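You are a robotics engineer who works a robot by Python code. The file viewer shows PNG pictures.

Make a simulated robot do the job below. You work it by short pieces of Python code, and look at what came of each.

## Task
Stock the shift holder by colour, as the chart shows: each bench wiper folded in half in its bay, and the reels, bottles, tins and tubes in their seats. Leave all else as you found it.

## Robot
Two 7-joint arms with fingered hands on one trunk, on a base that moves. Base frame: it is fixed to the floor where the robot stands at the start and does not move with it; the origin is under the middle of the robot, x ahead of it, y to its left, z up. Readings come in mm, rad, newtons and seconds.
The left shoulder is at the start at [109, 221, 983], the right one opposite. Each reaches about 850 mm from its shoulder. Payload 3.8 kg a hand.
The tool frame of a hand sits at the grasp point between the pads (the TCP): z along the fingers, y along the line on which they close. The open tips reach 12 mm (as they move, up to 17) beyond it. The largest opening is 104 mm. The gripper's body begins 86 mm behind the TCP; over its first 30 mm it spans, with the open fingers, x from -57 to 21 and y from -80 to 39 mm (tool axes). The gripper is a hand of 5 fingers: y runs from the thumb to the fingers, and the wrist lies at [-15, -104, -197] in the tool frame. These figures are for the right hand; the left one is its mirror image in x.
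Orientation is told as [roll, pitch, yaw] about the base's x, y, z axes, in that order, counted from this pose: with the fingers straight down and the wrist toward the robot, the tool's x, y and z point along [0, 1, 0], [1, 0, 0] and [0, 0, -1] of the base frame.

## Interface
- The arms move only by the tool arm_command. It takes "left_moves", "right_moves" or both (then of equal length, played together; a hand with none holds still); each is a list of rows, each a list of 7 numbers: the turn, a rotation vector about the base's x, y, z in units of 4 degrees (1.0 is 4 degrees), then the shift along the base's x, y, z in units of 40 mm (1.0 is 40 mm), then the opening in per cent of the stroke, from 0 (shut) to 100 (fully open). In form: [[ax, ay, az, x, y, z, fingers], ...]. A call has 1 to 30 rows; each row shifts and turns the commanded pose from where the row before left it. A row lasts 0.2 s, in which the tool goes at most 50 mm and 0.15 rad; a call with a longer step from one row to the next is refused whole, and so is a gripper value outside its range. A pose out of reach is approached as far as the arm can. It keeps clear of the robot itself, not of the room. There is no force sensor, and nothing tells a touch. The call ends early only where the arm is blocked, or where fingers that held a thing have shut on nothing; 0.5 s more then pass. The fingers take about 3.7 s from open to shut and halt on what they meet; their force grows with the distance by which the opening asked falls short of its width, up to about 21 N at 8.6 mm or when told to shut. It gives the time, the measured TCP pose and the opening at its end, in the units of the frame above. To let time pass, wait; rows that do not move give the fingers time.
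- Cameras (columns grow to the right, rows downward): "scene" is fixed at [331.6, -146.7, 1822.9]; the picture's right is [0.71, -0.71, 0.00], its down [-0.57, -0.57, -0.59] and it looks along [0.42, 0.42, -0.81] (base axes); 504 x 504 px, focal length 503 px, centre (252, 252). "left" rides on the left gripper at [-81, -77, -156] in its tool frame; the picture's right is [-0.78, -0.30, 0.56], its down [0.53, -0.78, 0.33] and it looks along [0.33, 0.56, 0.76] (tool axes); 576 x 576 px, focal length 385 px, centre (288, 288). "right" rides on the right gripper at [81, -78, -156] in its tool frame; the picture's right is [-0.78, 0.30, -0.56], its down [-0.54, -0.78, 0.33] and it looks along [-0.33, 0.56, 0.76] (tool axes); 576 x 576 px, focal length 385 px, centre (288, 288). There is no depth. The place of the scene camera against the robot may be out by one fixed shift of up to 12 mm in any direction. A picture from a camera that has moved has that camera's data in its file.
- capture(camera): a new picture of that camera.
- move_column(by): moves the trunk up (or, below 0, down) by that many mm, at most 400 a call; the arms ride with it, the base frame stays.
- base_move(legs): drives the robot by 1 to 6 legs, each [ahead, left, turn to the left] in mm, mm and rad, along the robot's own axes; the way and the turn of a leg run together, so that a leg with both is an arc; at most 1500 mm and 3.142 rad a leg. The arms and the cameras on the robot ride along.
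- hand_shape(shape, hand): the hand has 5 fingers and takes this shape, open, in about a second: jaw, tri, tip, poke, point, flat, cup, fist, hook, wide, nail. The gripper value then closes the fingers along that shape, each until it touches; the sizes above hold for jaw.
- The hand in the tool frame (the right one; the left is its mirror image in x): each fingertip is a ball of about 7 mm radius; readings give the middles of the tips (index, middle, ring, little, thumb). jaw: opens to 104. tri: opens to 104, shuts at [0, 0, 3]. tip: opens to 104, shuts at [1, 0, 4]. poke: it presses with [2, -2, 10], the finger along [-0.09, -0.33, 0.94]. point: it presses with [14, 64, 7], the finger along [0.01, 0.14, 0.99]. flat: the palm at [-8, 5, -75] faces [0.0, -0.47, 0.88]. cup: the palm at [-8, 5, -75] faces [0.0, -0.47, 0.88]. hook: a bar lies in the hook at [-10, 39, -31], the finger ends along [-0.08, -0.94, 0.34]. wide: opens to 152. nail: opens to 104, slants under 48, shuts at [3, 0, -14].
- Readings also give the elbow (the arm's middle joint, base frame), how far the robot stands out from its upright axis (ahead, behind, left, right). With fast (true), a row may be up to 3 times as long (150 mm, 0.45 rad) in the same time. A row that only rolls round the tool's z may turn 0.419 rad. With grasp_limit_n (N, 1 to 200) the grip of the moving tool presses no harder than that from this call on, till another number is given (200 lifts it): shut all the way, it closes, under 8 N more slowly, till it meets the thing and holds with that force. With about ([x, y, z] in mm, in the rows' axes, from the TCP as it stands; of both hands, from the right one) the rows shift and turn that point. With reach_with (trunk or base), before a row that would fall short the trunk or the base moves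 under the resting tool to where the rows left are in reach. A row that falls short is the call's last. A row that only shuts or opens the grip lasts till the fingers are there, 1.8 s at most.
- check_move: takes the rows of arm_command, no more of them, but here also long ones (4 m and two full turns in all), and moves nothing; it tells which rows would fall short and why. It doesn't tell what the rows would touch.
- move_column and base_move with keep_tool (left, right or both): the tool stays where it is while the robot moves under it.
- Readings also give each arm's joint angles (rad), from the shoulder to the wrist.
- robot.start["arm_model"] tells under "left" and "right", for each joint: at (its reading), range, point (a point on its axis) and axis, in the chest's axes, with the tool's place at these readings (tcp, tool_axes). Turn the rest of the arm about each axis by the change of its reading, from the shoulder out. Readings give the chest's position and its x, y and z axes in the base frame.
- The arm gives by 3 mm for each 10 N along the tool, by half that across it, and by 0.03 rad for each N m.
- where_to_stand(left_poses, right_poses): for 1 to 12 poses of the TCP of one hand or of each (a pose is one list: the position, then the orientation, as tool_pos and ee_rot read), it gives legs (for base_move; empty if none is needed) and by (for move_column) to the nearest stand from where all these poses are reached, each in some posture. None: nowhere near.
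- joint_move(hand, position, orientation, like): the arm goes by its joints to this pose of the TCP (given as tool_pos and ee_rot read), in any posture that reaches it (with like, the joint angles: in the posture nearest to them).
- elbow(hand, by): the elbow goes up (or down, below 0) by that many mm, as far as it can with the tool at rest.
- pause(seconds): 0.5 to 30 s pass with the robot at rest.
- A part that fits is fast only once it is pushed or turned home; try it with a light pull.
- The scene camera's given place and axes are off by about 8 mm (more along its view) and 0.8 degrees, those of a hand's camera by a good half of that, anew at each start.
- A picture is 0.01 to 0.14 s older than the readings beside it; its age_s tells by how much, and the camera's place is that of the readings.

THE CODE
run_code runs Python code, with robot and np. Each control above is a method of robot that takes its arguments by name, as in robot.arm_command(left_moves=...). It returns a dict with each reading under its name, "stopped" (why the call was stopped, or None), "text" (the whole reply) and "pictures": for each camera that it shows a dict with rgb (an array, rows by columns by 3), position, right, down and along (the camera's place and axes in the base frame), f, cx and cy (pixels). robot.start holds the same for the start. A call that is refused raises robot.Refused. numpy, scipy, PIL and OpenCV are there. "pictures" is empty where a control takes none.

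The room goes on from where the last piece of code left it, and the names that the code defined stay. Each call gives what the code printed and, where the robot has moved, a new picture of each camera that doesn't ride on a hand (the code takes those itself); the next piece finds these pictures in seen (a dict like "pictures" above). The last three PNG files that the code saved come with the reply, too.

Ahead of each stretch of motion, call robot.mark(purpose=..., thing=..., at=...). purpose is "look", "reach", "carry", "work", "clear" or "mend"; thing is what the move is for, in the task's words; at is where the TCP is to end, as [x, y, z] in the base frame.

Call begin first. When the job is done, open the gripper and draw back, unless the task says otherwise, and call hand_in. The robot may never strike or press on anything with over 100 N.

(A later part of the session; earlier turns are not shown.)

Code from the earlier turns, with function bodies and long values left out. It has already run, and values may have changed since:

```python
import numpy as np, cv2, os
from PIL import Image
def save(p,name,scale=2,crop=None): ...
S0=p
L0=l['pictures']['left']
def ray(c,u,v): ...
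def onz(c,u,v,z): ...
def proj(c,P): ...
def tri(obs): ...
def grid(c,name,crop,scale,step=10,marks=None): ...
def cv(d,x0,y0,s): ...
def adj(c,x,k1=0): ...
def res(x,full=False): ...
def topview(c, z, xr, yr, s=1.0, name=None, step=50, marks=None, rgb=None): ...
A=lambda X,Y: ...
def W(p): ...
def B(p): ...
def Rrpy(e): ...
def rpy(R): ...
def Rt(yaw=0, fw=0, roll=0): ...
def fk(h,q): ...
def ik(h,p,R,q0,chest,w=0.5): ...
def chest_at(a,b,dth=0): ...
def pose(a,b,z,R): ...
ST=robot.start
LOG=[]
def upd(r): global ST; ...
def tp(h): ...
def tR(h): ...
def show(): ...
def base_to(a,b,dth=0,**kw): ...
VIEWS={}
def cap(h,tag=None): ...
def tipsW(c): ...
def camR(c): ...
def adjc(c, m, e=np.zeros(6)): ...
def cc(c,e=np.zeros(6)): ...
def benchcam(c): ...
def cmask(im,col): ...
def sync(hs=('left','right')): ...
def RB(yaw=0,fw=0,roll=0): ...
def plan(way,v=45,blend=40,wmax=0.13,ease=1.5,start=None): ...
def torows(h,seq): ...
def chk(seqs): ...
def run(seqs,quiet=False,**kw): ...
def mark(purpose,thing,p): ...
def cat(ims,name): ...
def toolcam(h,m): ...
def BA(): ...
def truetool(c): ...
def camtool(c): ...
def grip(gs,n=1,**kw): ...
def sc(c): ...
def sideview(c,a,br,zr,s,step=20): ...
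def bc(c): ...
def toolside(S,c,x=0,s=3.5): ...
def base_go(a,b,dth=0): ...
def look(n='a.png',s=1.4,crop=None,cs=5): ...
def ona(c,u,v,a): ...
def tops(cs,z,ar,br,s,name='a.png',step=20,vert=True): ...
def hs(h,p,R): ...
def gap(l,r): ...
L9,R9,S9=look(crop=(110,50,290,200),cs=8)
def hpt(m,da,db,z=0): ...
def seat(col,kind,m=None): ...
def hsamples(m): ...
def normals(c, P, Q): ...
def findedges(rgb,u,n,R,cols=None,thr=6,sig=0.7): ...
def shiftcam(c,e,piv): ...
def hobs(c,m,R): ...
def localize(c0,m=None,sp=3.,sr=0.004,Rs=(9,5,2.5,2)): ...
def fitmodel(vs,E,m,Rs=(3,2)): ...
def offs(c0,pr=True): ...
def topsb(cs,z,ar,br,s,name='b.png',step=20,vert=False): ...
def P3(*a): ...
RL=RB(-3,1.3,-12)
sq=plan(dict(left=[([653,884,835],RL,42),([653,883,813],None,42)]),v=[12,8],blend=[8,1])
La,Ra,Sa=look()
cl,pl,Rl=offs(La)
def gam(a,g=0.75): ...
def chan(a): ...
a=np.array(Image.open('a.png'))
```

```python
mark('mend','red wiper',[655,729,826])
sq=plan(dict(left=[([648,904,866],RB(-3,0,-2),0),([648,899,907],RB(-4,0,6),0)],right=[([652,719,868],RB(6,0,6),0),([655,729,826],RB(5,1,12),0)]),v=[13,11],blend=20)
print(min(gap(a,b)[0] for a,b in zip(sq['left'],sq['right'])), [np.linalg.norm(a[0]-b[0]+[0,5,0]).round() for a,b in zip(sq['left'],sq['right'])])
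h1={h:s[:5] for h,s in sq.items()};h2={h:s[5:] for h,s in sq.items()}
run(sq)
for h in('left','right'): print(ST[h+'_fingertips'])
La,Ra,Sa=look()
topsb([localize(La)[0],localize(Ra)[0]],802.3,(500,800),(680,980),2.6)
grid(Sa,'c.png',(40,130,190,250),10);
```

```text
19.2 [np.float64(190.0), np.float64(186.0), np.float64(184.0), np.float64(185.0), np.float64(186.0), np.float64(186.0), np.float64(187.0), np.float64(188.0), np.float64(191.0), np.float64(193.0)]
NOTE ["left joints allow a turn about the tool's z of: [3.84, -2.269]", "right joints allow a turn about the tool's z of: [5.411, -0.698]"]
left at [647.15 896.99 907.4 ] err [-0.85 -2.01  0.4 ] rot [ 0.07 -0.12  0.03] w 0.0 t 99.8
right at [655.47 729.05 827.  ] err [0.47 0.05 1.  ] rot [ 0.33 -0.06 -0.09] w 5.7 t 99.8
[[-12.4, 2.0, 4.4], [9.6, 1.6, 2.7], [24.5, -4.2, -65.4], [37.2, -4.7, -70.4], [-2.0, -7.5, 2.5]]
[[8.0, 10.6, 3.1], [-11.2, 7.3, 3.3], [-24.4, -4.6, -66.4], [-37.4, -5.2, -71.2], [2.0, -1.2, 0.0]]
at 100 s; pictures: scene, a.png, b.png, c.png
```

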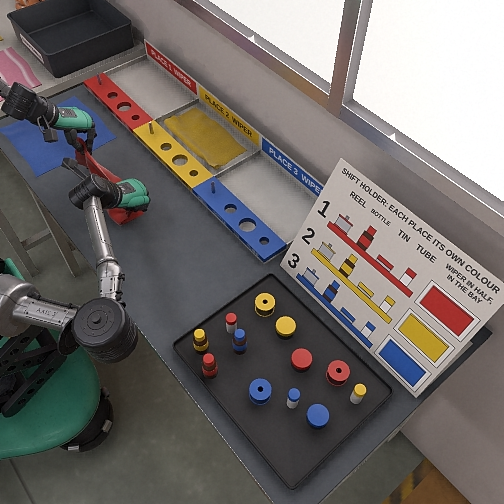

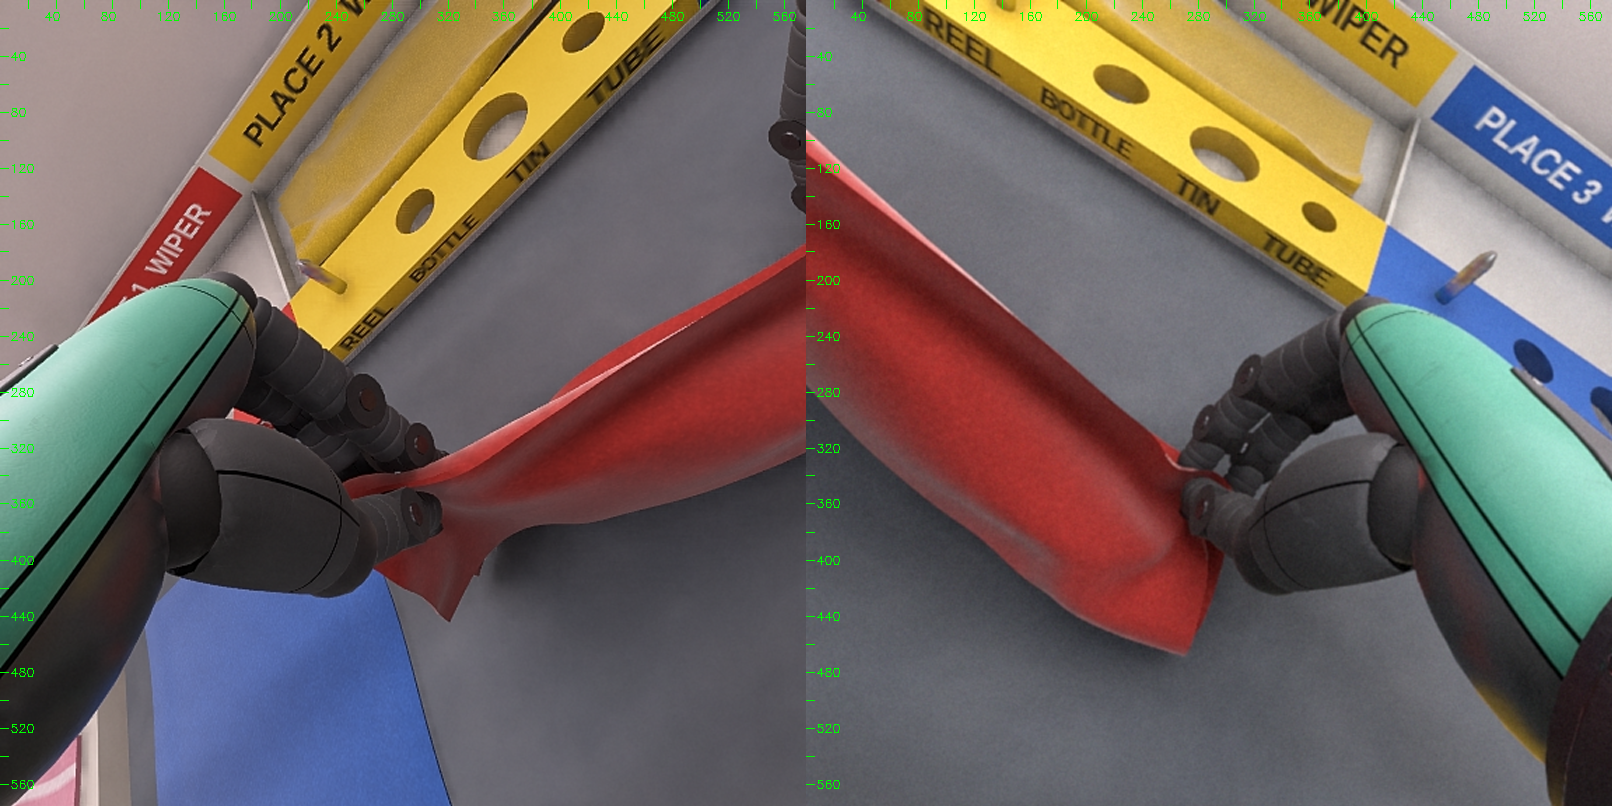

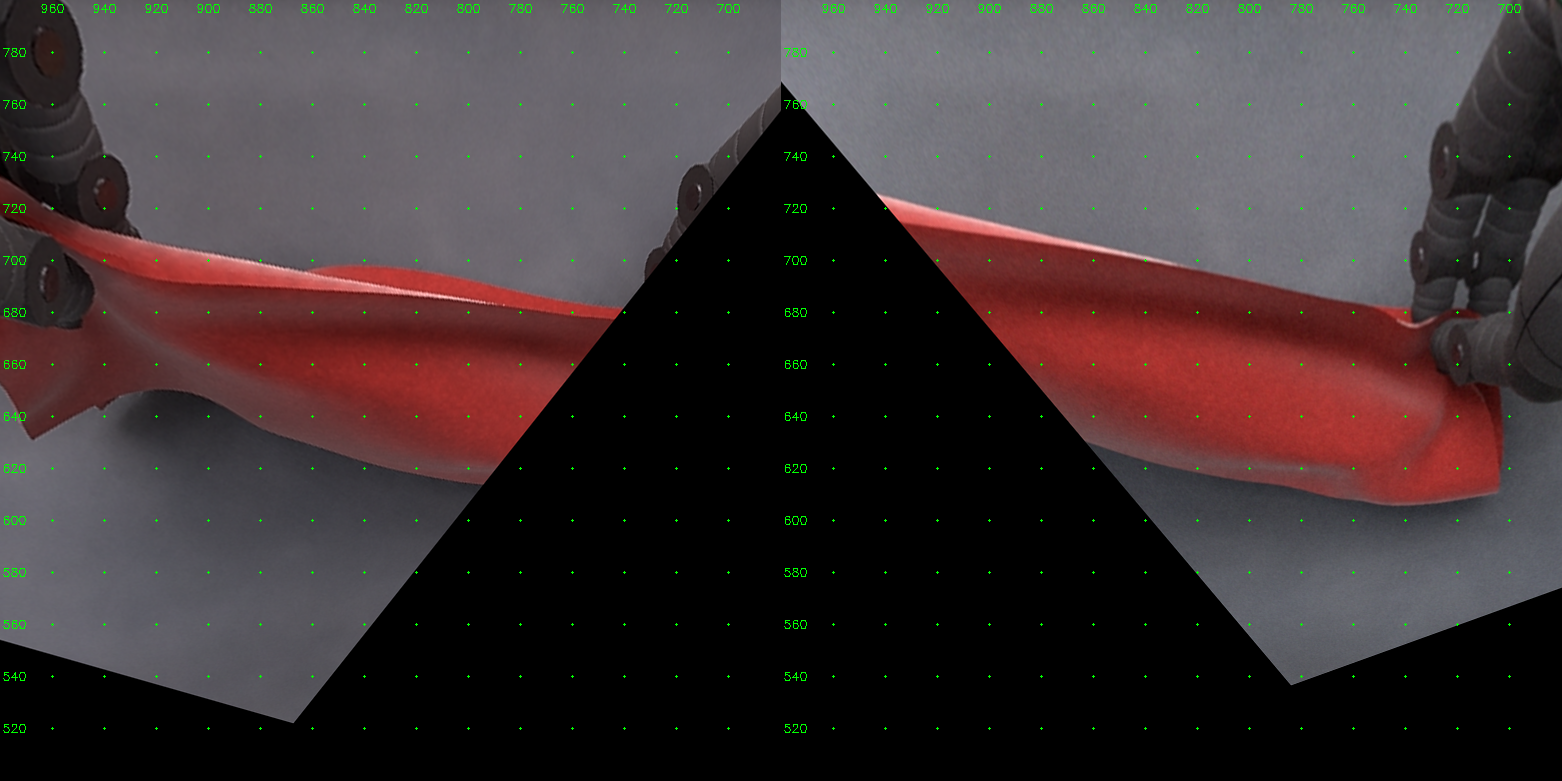

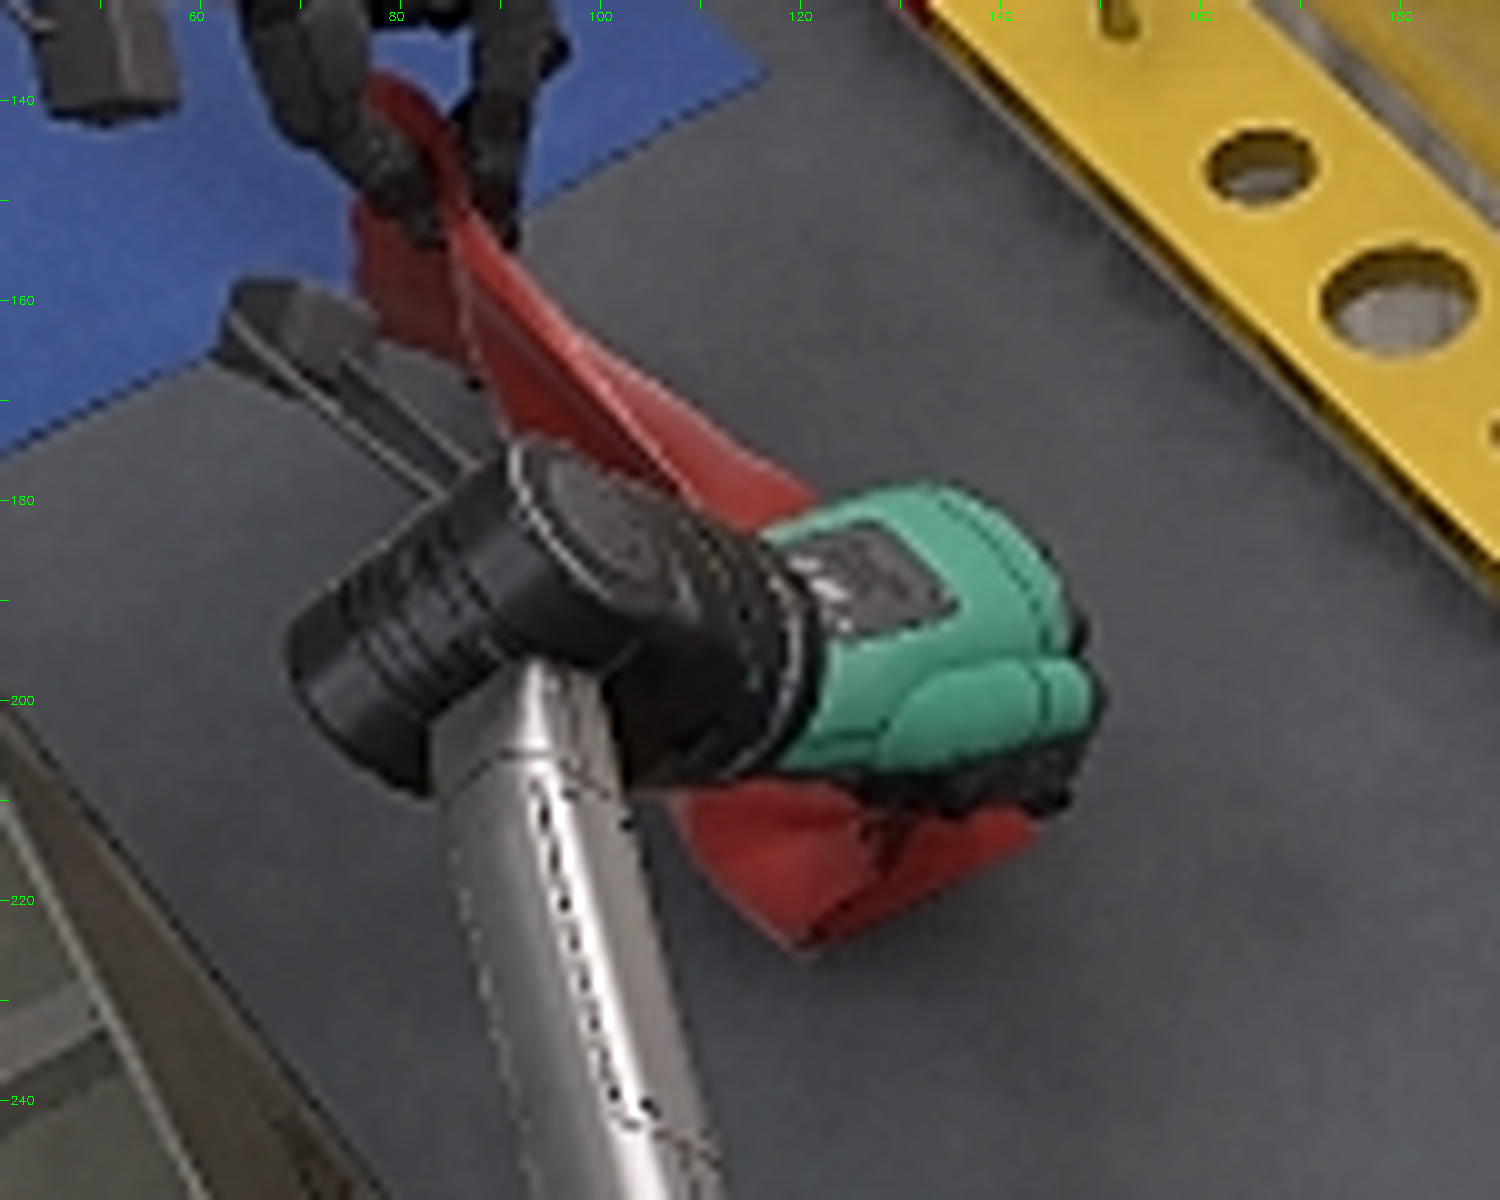

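```python
for lr,rr,ly,ry,dz in((15,6,-10,10,0),(12,4,-10,12,0),(12,8,-10,10,0),(8,2,-12,12,0),(16,10,-8,8,0),(12,4,-10,12,10)):
    print(lr,rr,ly,ry,gap((P3(660,912,950),RB(ly,0,lr)),(P3(660,728,950+dz),RB(ry,0,rr))))
mark('carry','red wiper',[665,912,955])
sq=plan(dict(left=[([650,906,925],RB(-8,0,9),0),([665,912,955],RB(-10,0,12),0)],right=[([657,726,890],RB(9,0,10),0),([665,728,960],RB(10,0,8),0)]),v=[16,18],blend=25)
print(min(gap(a,b)[0] for a,b in zip(sq['left'],sq['right'])), [float(np.linalg.norm(a[0]-b[0]+[0,5,0]).round()) for a,b in zip(sq['left'],sq['right'])])
```

```text
15 6 -10 10 (np.float64(9.5), (np.int64(0), np.int64(0)))
12 4 -10 12 (np.float64(7.7), (np.int64(0), np.int64(0)))
12 8 -10 10 (np.float64(17.6), (np.int64(0), np.int64(0)))
8 2 -12 12 (np.float64(10.9), (np.int64(0), np.int64(0)))
16 10 -8 8 (np.float64(15.6), (np.int64(0), np.int64(0)))
12 4 -10 12 (np.float64(13.4), (np.int64(0), np.int64(0)))
13.5 [192.0, 190.0, 189.0, 188.0, 188.0, 188.0, 188.0, 188.0, 189.0, 189.0]
at 100 s; pictures: none, as the robot has not moved
```

```python
sq=plan(dict(left=[([650,906,925],RB(-9,0,9),0),([665,912,955],RB(-11,0,12),0)],right=[([657,726,890],RB(9,0,11),0),([665,728,960],RB(11,0,9),0)]),v=[16,18],blend=25)
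print(min(gap(a,b)[0] for a,b in zip(sq['left'],sq['right'])))
run(sq)
for h in('left','right'): print(ST[h+'_fingertips'])
La,Ra,Sa=look()
grid(Sa,'c.png',(30,110,180,230),10);
```

```text
18.7
NOTE ["left joints allow a turn about the tool's z of: [2.967, -2.269]", "right joints allow a turn about the tool's z of: [4.538, -0.698]"]
left at [664.52 910.66 956.2 ] err [-0.48 -1.34  1.2 ] rot [-0.22 -0.08  0.15] w 0.0 t 102.8
right at [665.08 727.54 960.4 ] err [ 0.08 -0.46  0.4 ] rot [ 0.09  0.13 -0.13] w 5.7 t 102.8
[[-12.4, 2.0, 4.4], [9.6, 1.6, 2.7], [24.5, -4.2, -65.4], [37.2, -4.7, -70.4], [-2.0, -7.5, 2.5]]
[[8.0, 10.6, 3.1], [-11.2, 7.3, 3.3], [-24.4, -4.6, -66.4], [-37.4, -5.2, -71.2], [2.0, -1.2, 0.0]]
at 104 s; pictures: scene, a.png, c.png
```

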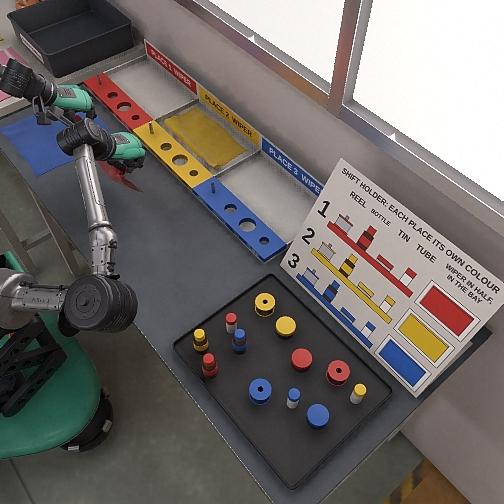

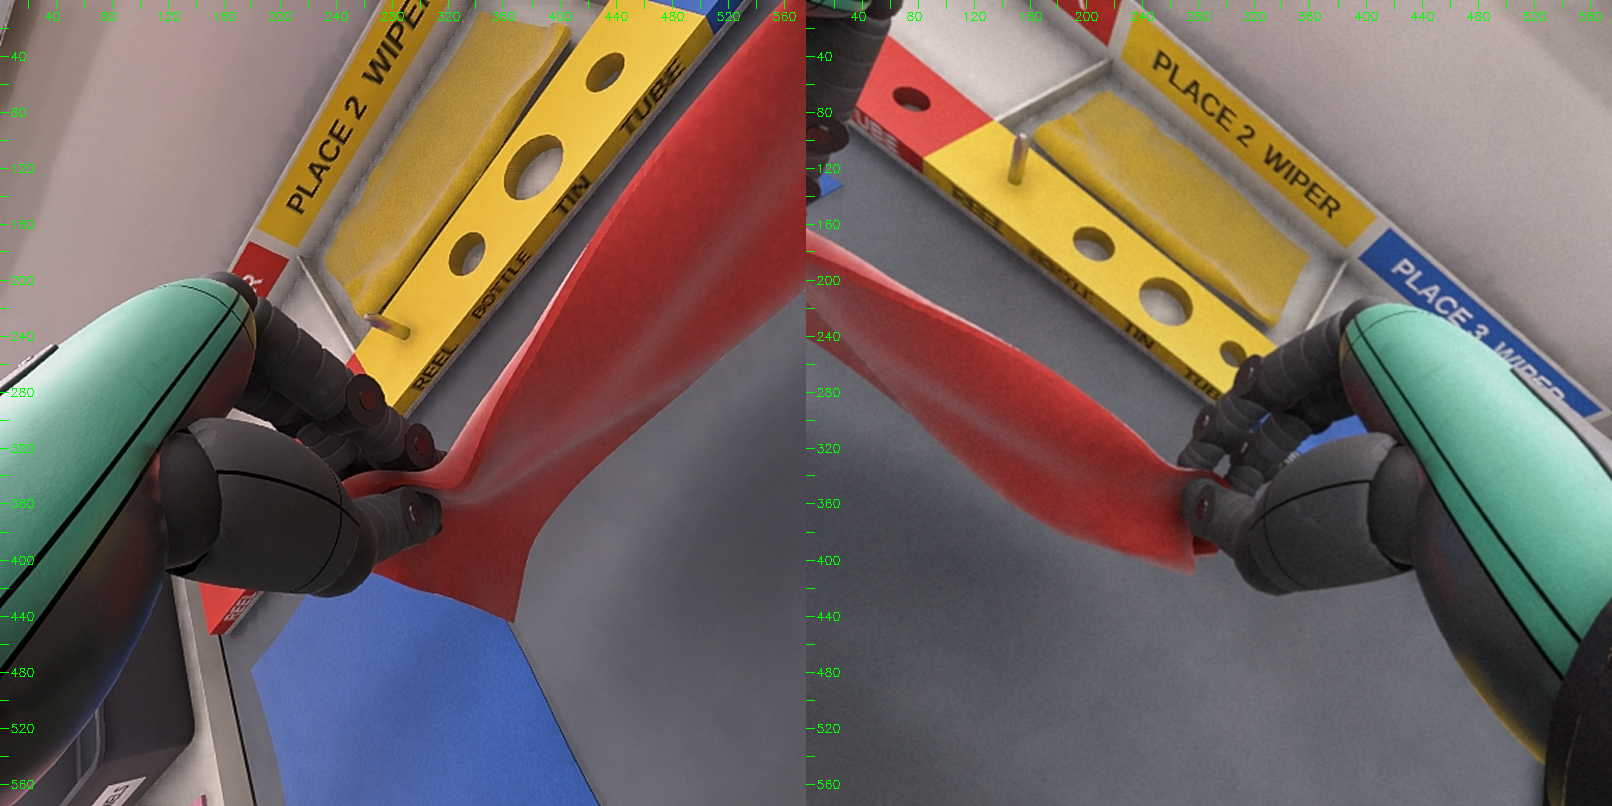

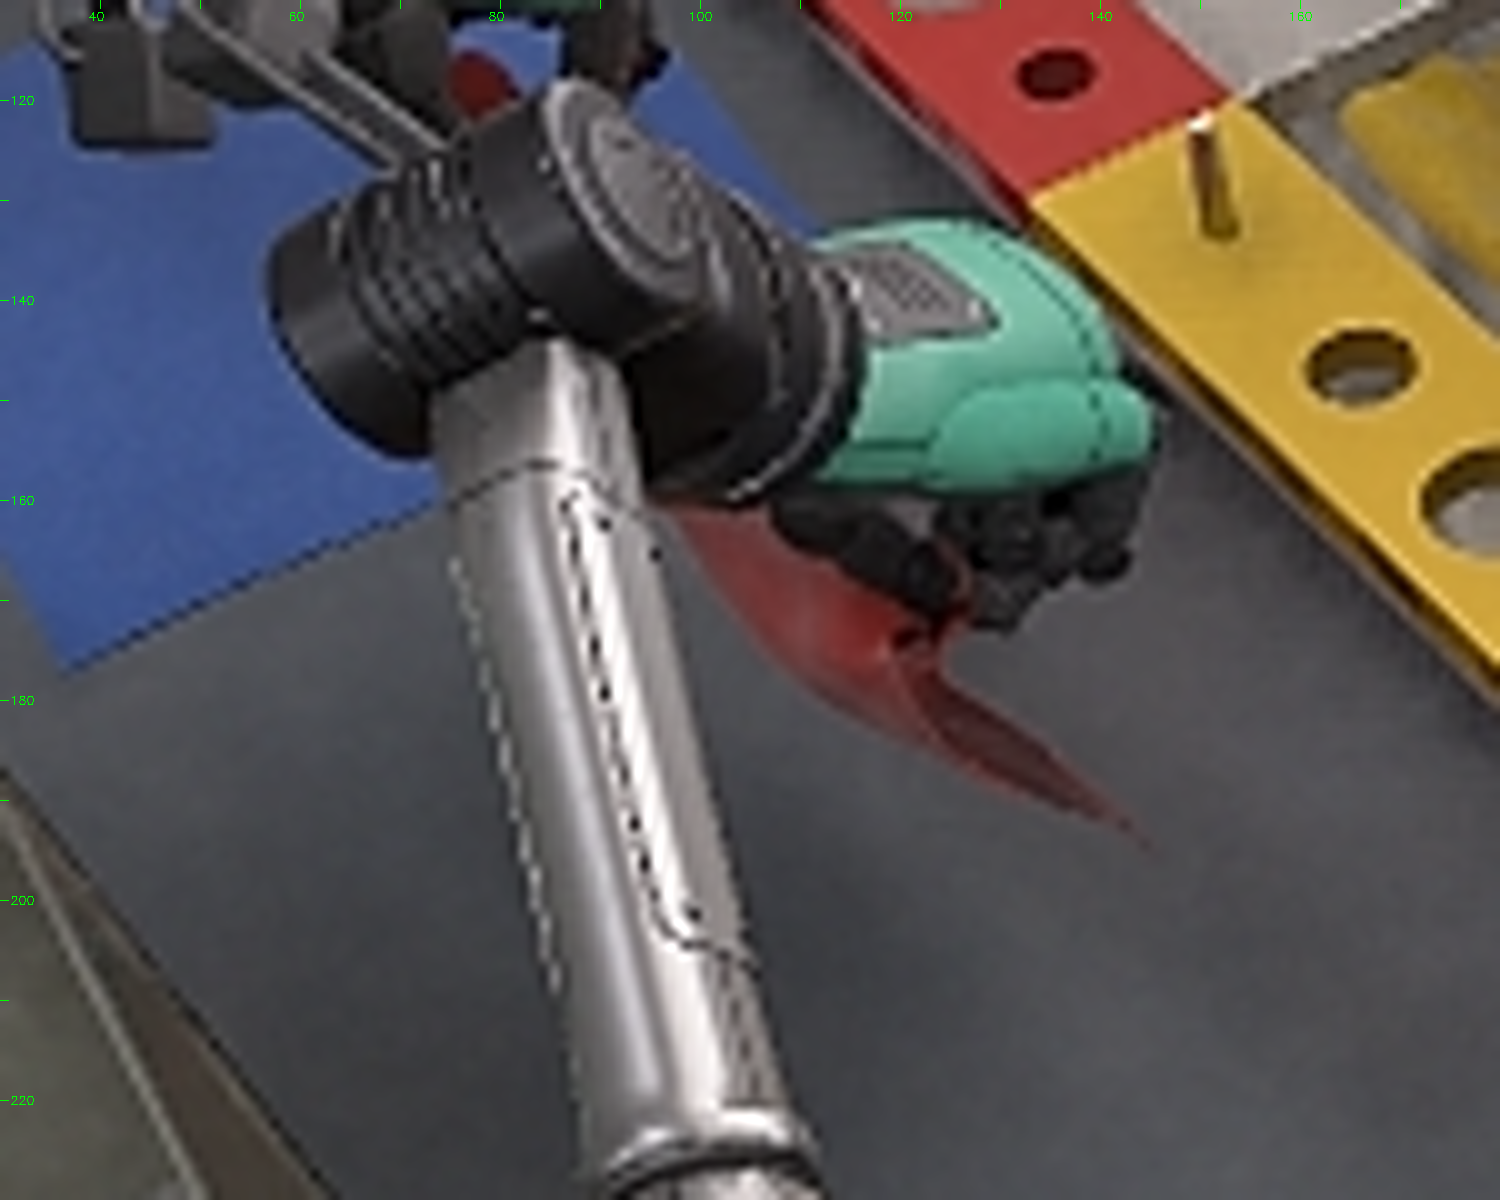

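```python
cl,pl,Rl=offs(La);cr,pr,Rr=offs(Ra);Sb=bc(Sa)
for z in (830,850,870,890,910): 
    P_=onz(Sb,145.5,195,z); print(z,P_,np.linalg.norm(P_-pr).round(),proj(cr,P_).round(),proj(cl,P_).round())
for uv in [(277,409),(293,393)]:
    for z in (850,870,890,910,930):
        P_=onz(cr,*uv,z); print(uv,P_,np.linalg.norm(P_-pr).round(),proj(Sb,P_).round(1))
for z in (850,870,890,910):
    P_=onz(cl,367,445,z); print('L',P_,np.linalg.norm(P_-pl).round(),proj(Sb,P_).round(1),proj(cr,P_).round())
cat([gam(grid(Ra,'a.png',(200,300,340,440),5.5,10)),gam(grid(Sa,'a.png',(100,155,156,211),13.75,10))],'a.png')
```

```text
left true [664.36 912.85 956.13] true-told [-0.16  2.19 -0.07] rot [-0.19  0.42  0.27] (252, 0.06)
right true [666.23 723.65 961.9 ] true-told [ 1.15 -3.89  1.5 ] rot [-0.14 -0.15 -0.18] (303, 0.2)
830 [707.   737.22 830.  ] 139.0 [228. 352.] [575. 124.]
850 [699.59 719.9  850.  ] 117.0 [249. 365.] [608.  83.]
870 [692.17 702.59 870.  ] 98.0 [272. 379.] [650.  29.]
890 [684.76 685.27 890.  ] 84.0 [298. 396.] [705. -41.]
910 [677.34 667.95 910.  ] 77.0 [328. 416.] [ 782. -137.]
(277, 409) [684.   682.53 850.  ] 121.0 [148.4 206.6]
(277, 409) [676.33 688.33 870.  ] 99.0 [143.2 201.4]
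(277, 409) [668.66 694.13 890.  ] 78.0 [137.9 196. ]
(277, 409) [660.98 699.93 910.  ] 57.0 [132.4 190.5]
(277, 409) [653.31 705.72 930.  ] 39.0 [126.8 184.8]
(293, 393) [702.56 677.08 850.  ] 127.0 [155.9 204.4]
(293, 393) [693.56 683.27 870.  ] 104.0 [150.3 199.3]
(293, 393) [684.57 689.45 890.  ] 82.0 [144.5 194. ]
(293, 393) [675.58 695.64 910.  ] 60.0 [138.6 188.7]
(293, 393) [666.58 701.83 930.  ] 39.0 [132.5 183.1]
L [640.33 964.93 850.  ] 121.0 [ 77.5 152.8] [-110.  211.]
L [634.34 952.96 870.  ] 100.0 [ 75.6 150.6] [-116.  210.]
L [628.35 940.99 890.  ] 80.0 [ 73.7 148.4] [-123.  208.]
L [622.36 929.02 910.  ] 64.0 [ 71.7 146.1] [-132.  207.]
at 104 s; pictures: a.png
```

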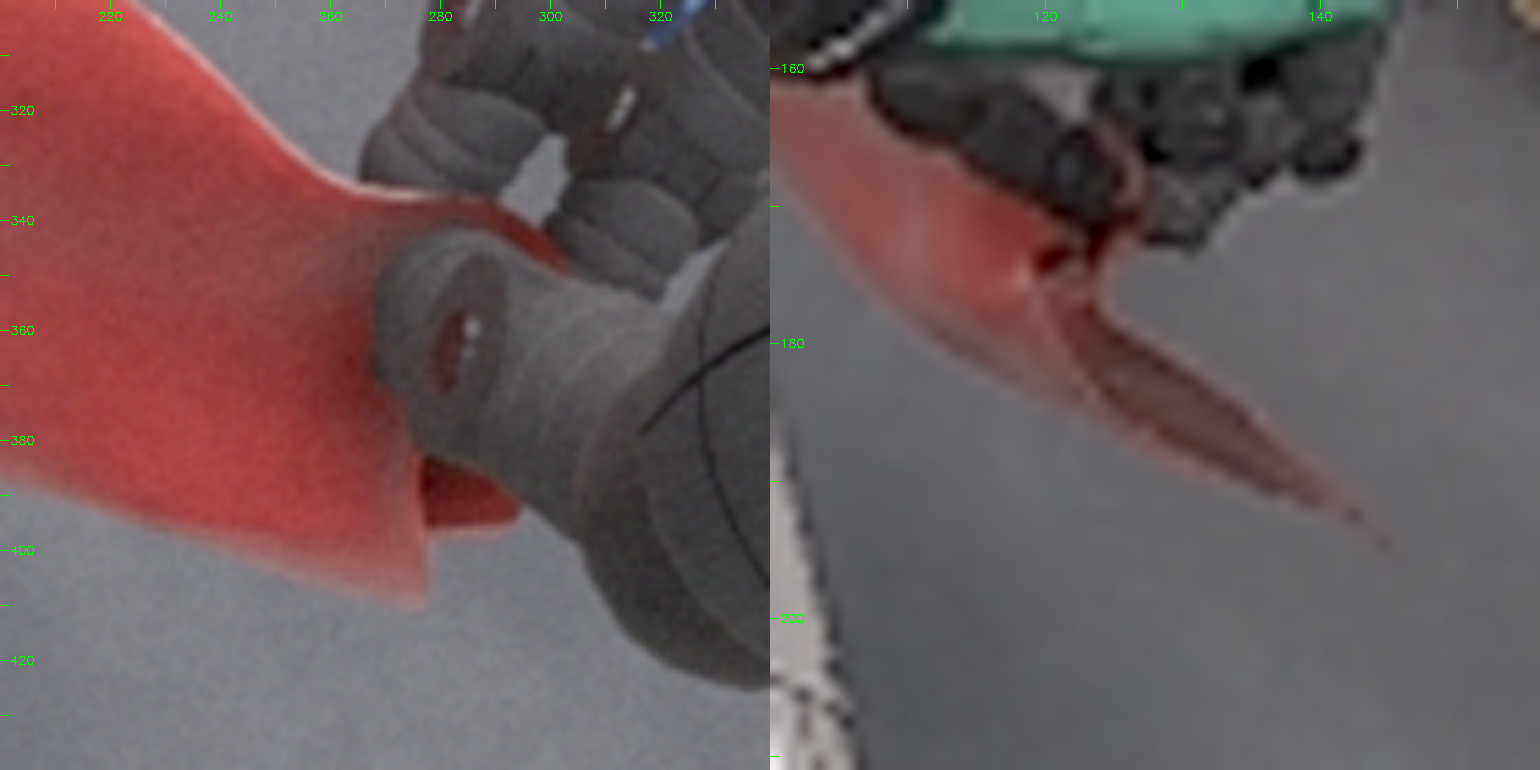

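```python
cs_=[bc(VIEWS[v]) for v in('L0','L1','L6','L7')]+[cl,bc(S0)]
topsb(cs_[:3],800,(200,1100),(1100,1700),0.85,'a.png',step=100)
topsb(cs_[3:],800,(200,1100),(1100,1700),0.85,'b.png',step=100)
topsb([bc(S0),bc(L0)],0,(-200,1000),(700,1700),0.75,'c.png',step=100)
```

```text
at 104 s; pictures: a.png, b.png, c.png
```

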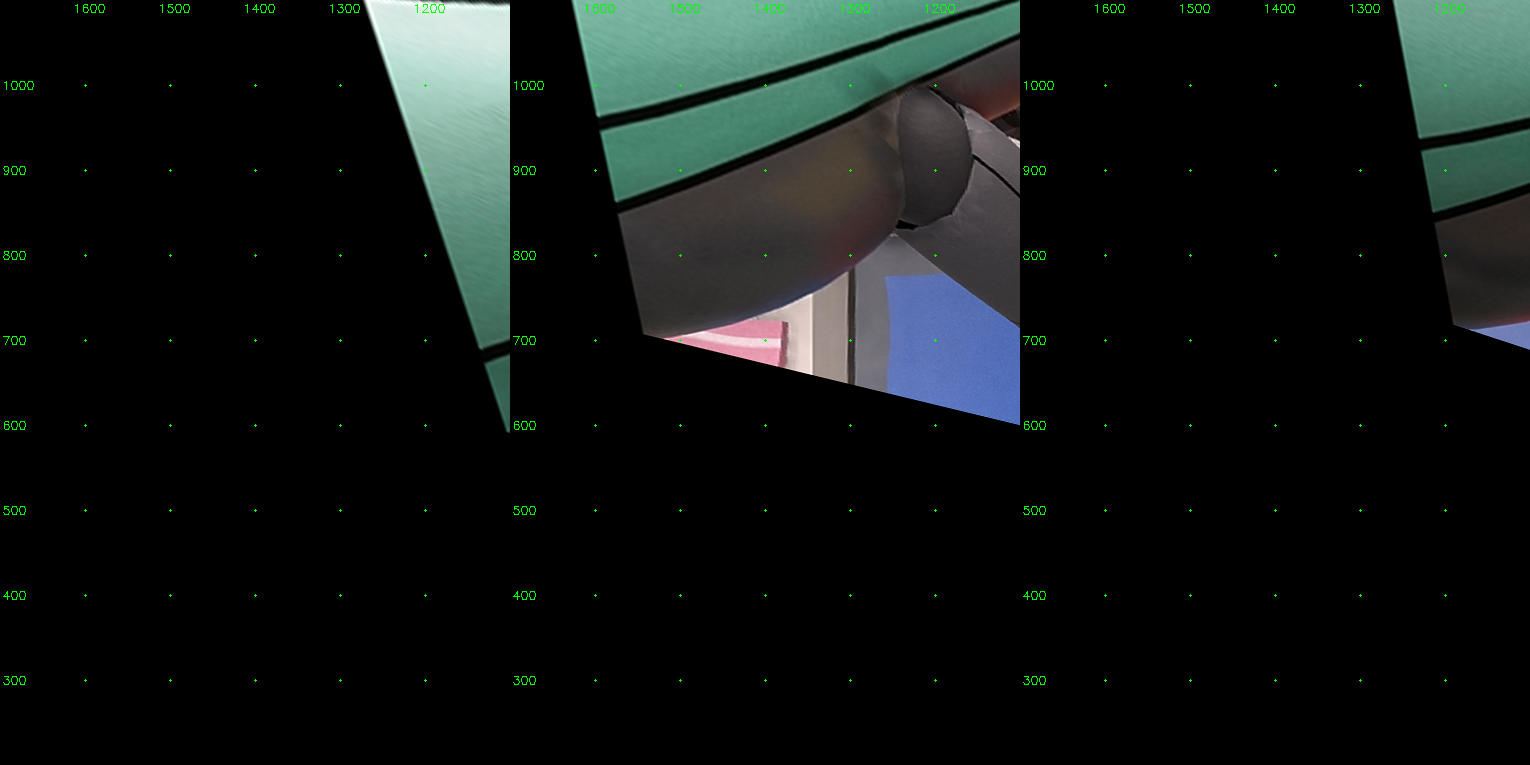

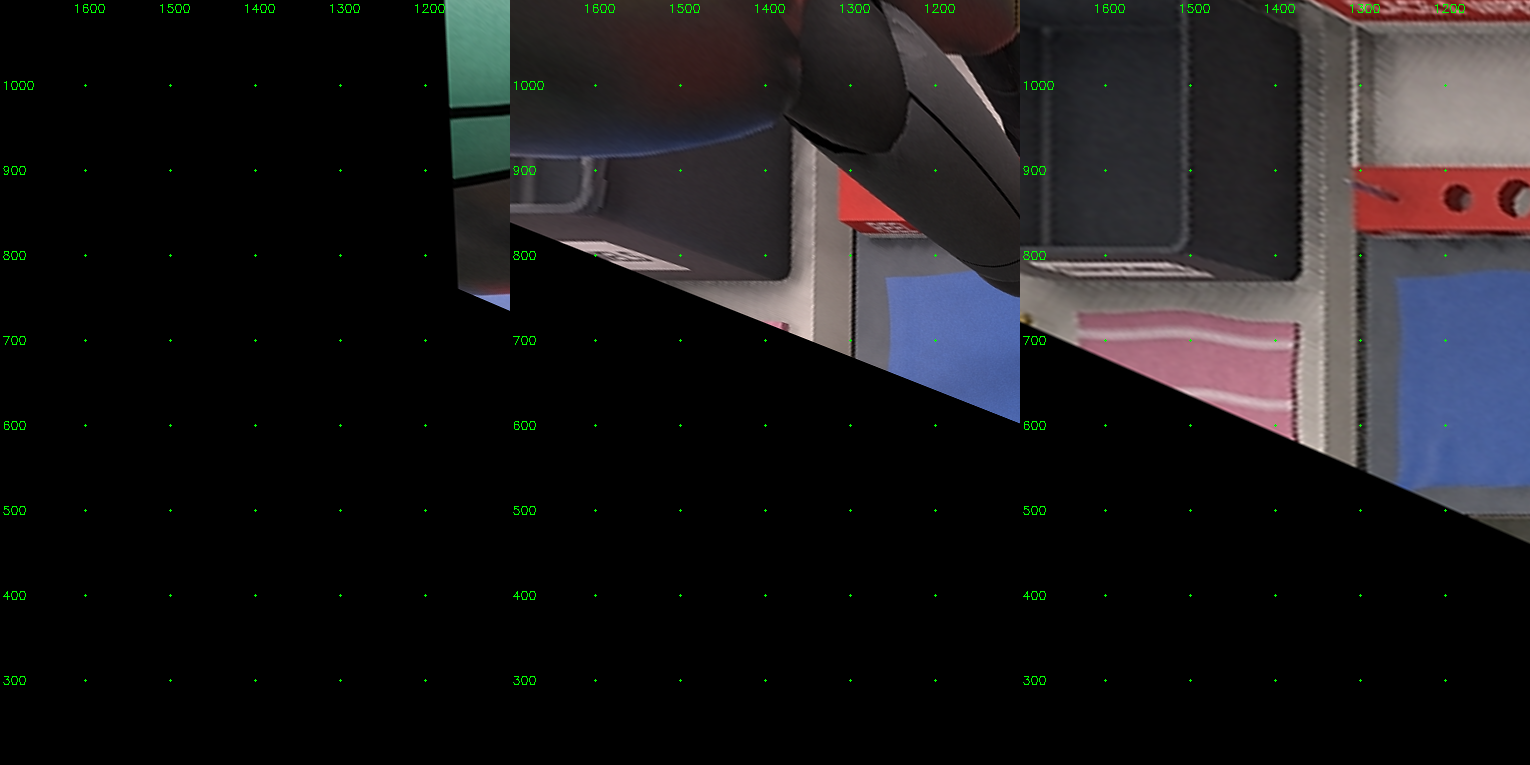

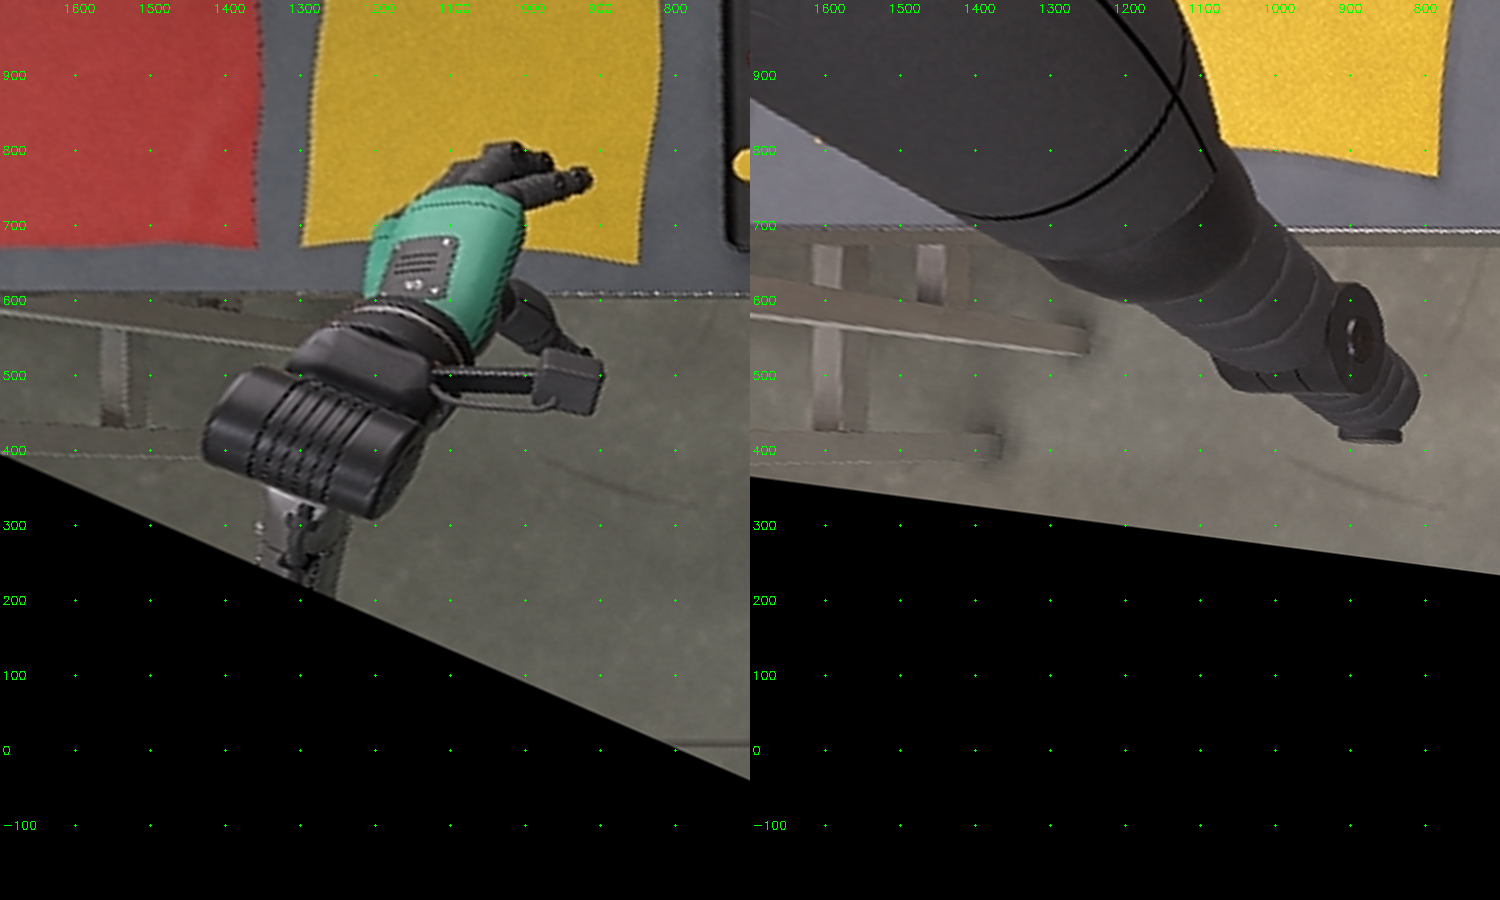

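```python
show()
Sx=cap('scene')
grid(S9,'a.png',(0,200,200,504),5);
ims=[]
for z in (0,100,300):
    topview(bc(S9),z,(-100,600),(400,1100),0.75,'b.png',step=50); ims.append(gam(np.array(Image.open('b.png')),0.6))
cat(ims,'b.png')
print(ST['stands out'])
```

```text
t 102.8 base [159.79 836.53] -0.31
left [664.52 910.66 956.2 ] [ 11.8   -0.11 -10.85] w 0.0 q [ 2.18  0.68 -1.28  2.09  1.28 -1.79  1.06] el [ 507. 1215. 1052.]
right [665.08 727.54 960.4 ] [ 9.11  0.11 10.87] w 5.7 q [ 2.3   1.   -1.42  2.14 -1.61  1.38 -2.1 ] el [ 434.  381. 1052.]
[560.0, 340.0, 450.0, 520.0]
at 104 s; pictures: a.png, b.png
```

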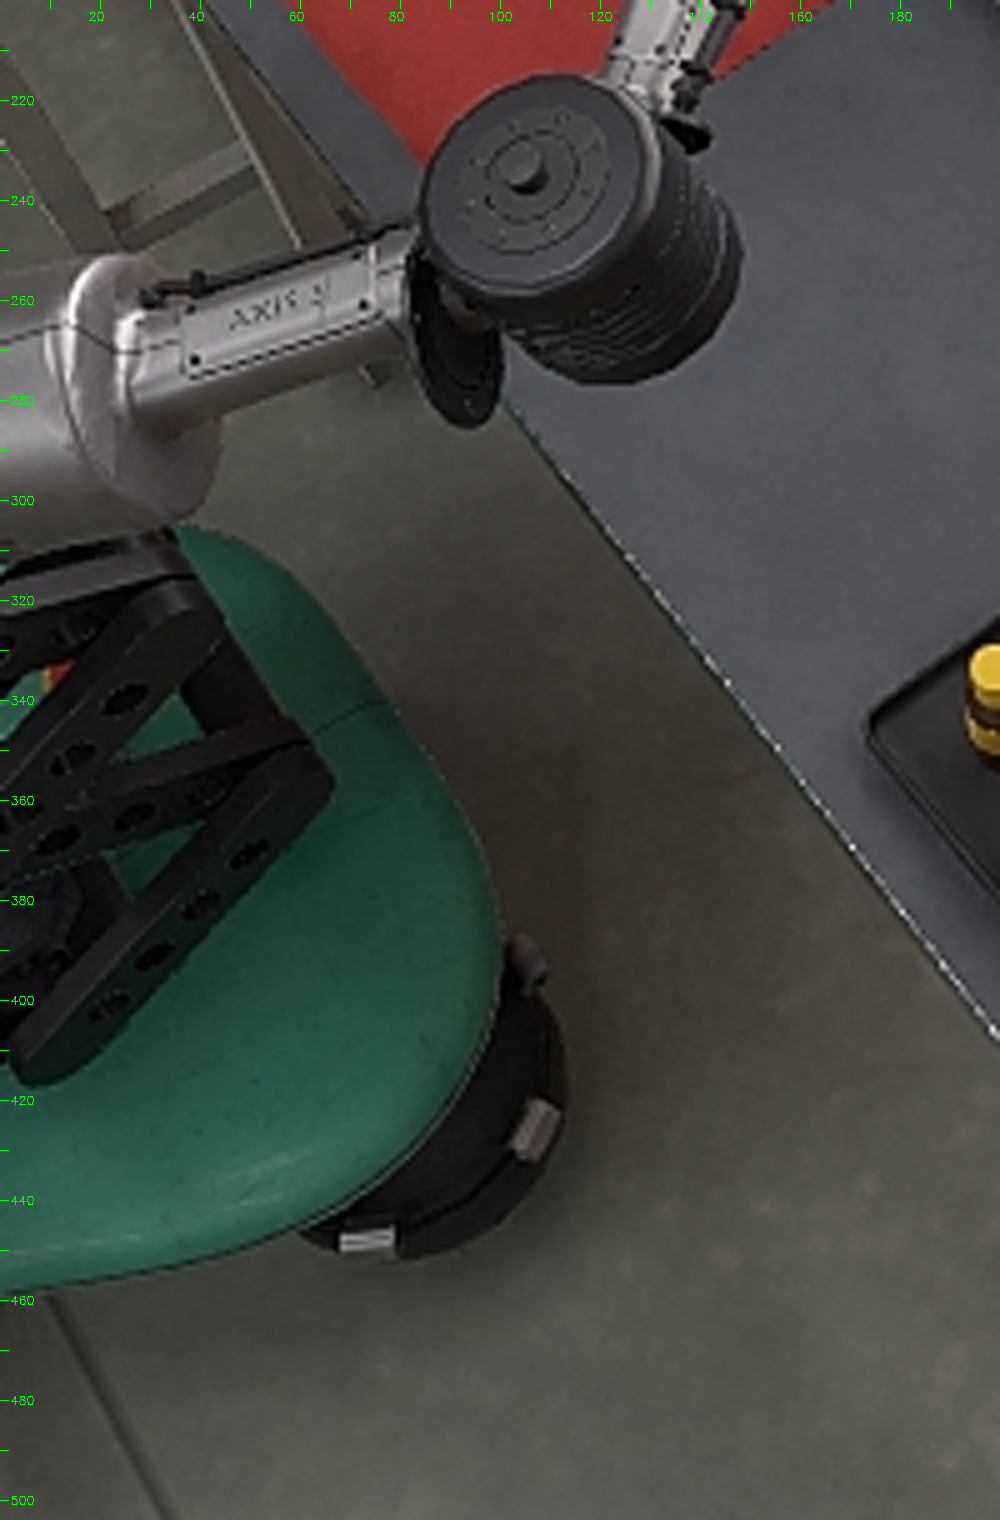

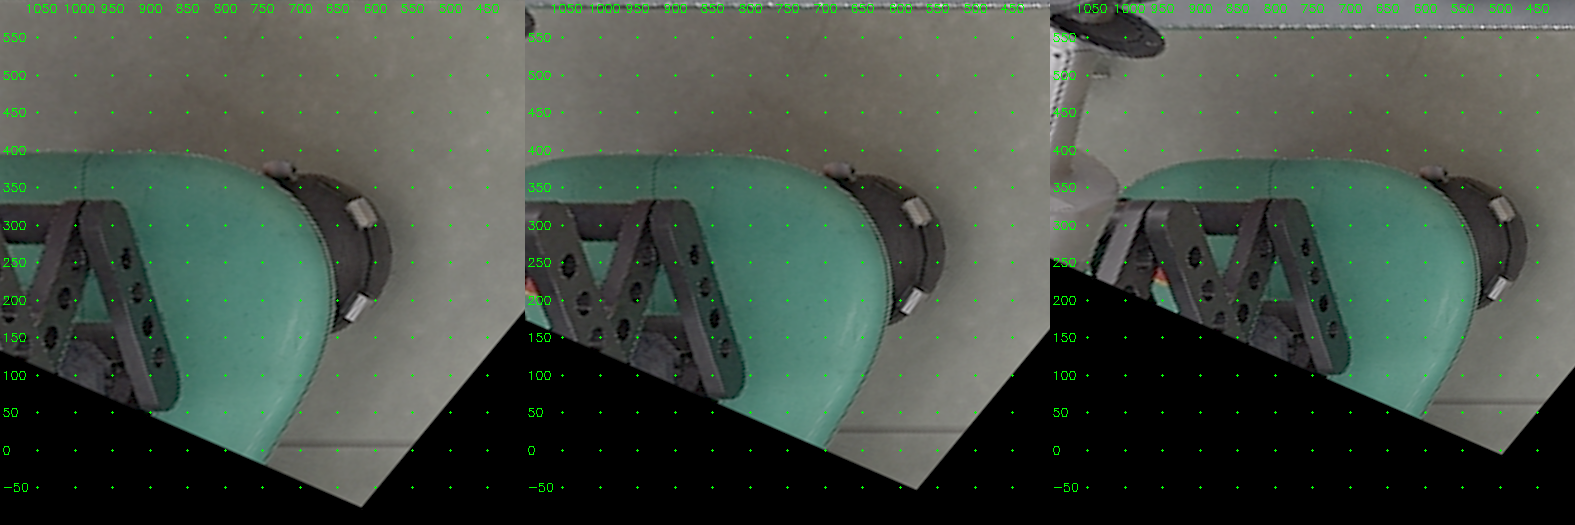

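```python
mark('carry','red wiper',[895,1215,948])
base_go(157,1050)
RL,RR=RB(-11,0,12),RB(11,0,9)
sq=plan(dict(left=[([790,1205,992],RL,0),([893,1215.5,992],None,0),([895,1215.5,945],None,0)],
             right=[([785,1019,996],RR,0),([878,1029.5,998],None,0),([876,1029.5,955],None,0)]),v=[32,26,16],blend=[45,22,1],ease=2.5)
print(min(gap(a,b)[0] for a,b in zip(sq['left'],sq['right'])))
r=chk(sq)
if 'every row' in r['text'] and not ST.get('stopped'):
    run(sq); show()
    La,Ra,Sa=look()
    grid(Sa,'c.png',(60,20,220,150),9); offs(La);offs(Ra)
```

```text
base [ 155.  1054.5] -0.02 {'left': array([ 661.34, 1132.62,  955.5 ]), 'right': array([663.42, 949.25, 960.8 ])} t 105.9
25.5
14 rows: every row is in reach
left fingertips at the last pose, as now bent (base frame): [[1015.0, 1105.0, 938.0], [1020.0, 1125.0, 944.0], [1015.0, 1127.0, 1014.0], [1017.0, 1137.0, 1022.0], [1008.0, 1117.0, 941.0]]
right fingertips at the last pose, as now bent (base frame): [[988.0, 942.0, 954.0], [985.0, 923.0, 951.0], [976.0, 897.0, 1017.0], [977.0, 884.0, 1020.0], [975.0, 934.0, 956.0]]
NOTE ["left joints allow a turn about the tool's z of: [0.873, -1.396]", "right joints allow a turn about the tool's z of: [1.047, -0.349]"]
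left at [ 895.42 1214.49  945.  ] err [ 0.42 -1.01  0.  ] rot [ 0.18 -0.15  0.04] w 0.0 t 109.4
right at [ 875.61 1029.04  954.8 ] err [-0.39 -0.46 -0.2 ] rot [ 0.32 -0.17 -0.07] w 5.7 t 109.4
t 109.4 base [ 155.01 1054.4 ] -0.02
left [ 895.42 1214.49  945.  ] [ 12.2   -0.11 -10.96] w 0.0 q [ 2.09  0.49 -1.35  1.18  1.13 -1.4   0.41] el [ 531. 1386. 1034.]
right [ 875.61 1029.04  954.8 ] [ 9.28 -0.23 10.92] w 5.7 q [ 2.18  0.36 -1.47  1.13 -1.7   1.22 -2.46] el [ 540.  757. 1057.]
left true [ 893.04 1217.8   942.55] true-told [-2.38  3.31 -2.45] rot [ 0.08 -0.05  0.35] (74, 0.26)
right true [ 876.02 1023.76  956.32] true-told [ 0.41 -5.28  1.52] rot [-0.43 -0.04 -0.36] (305, 0.11)
at 110 s; pictures: scene, a.png, c.png
```

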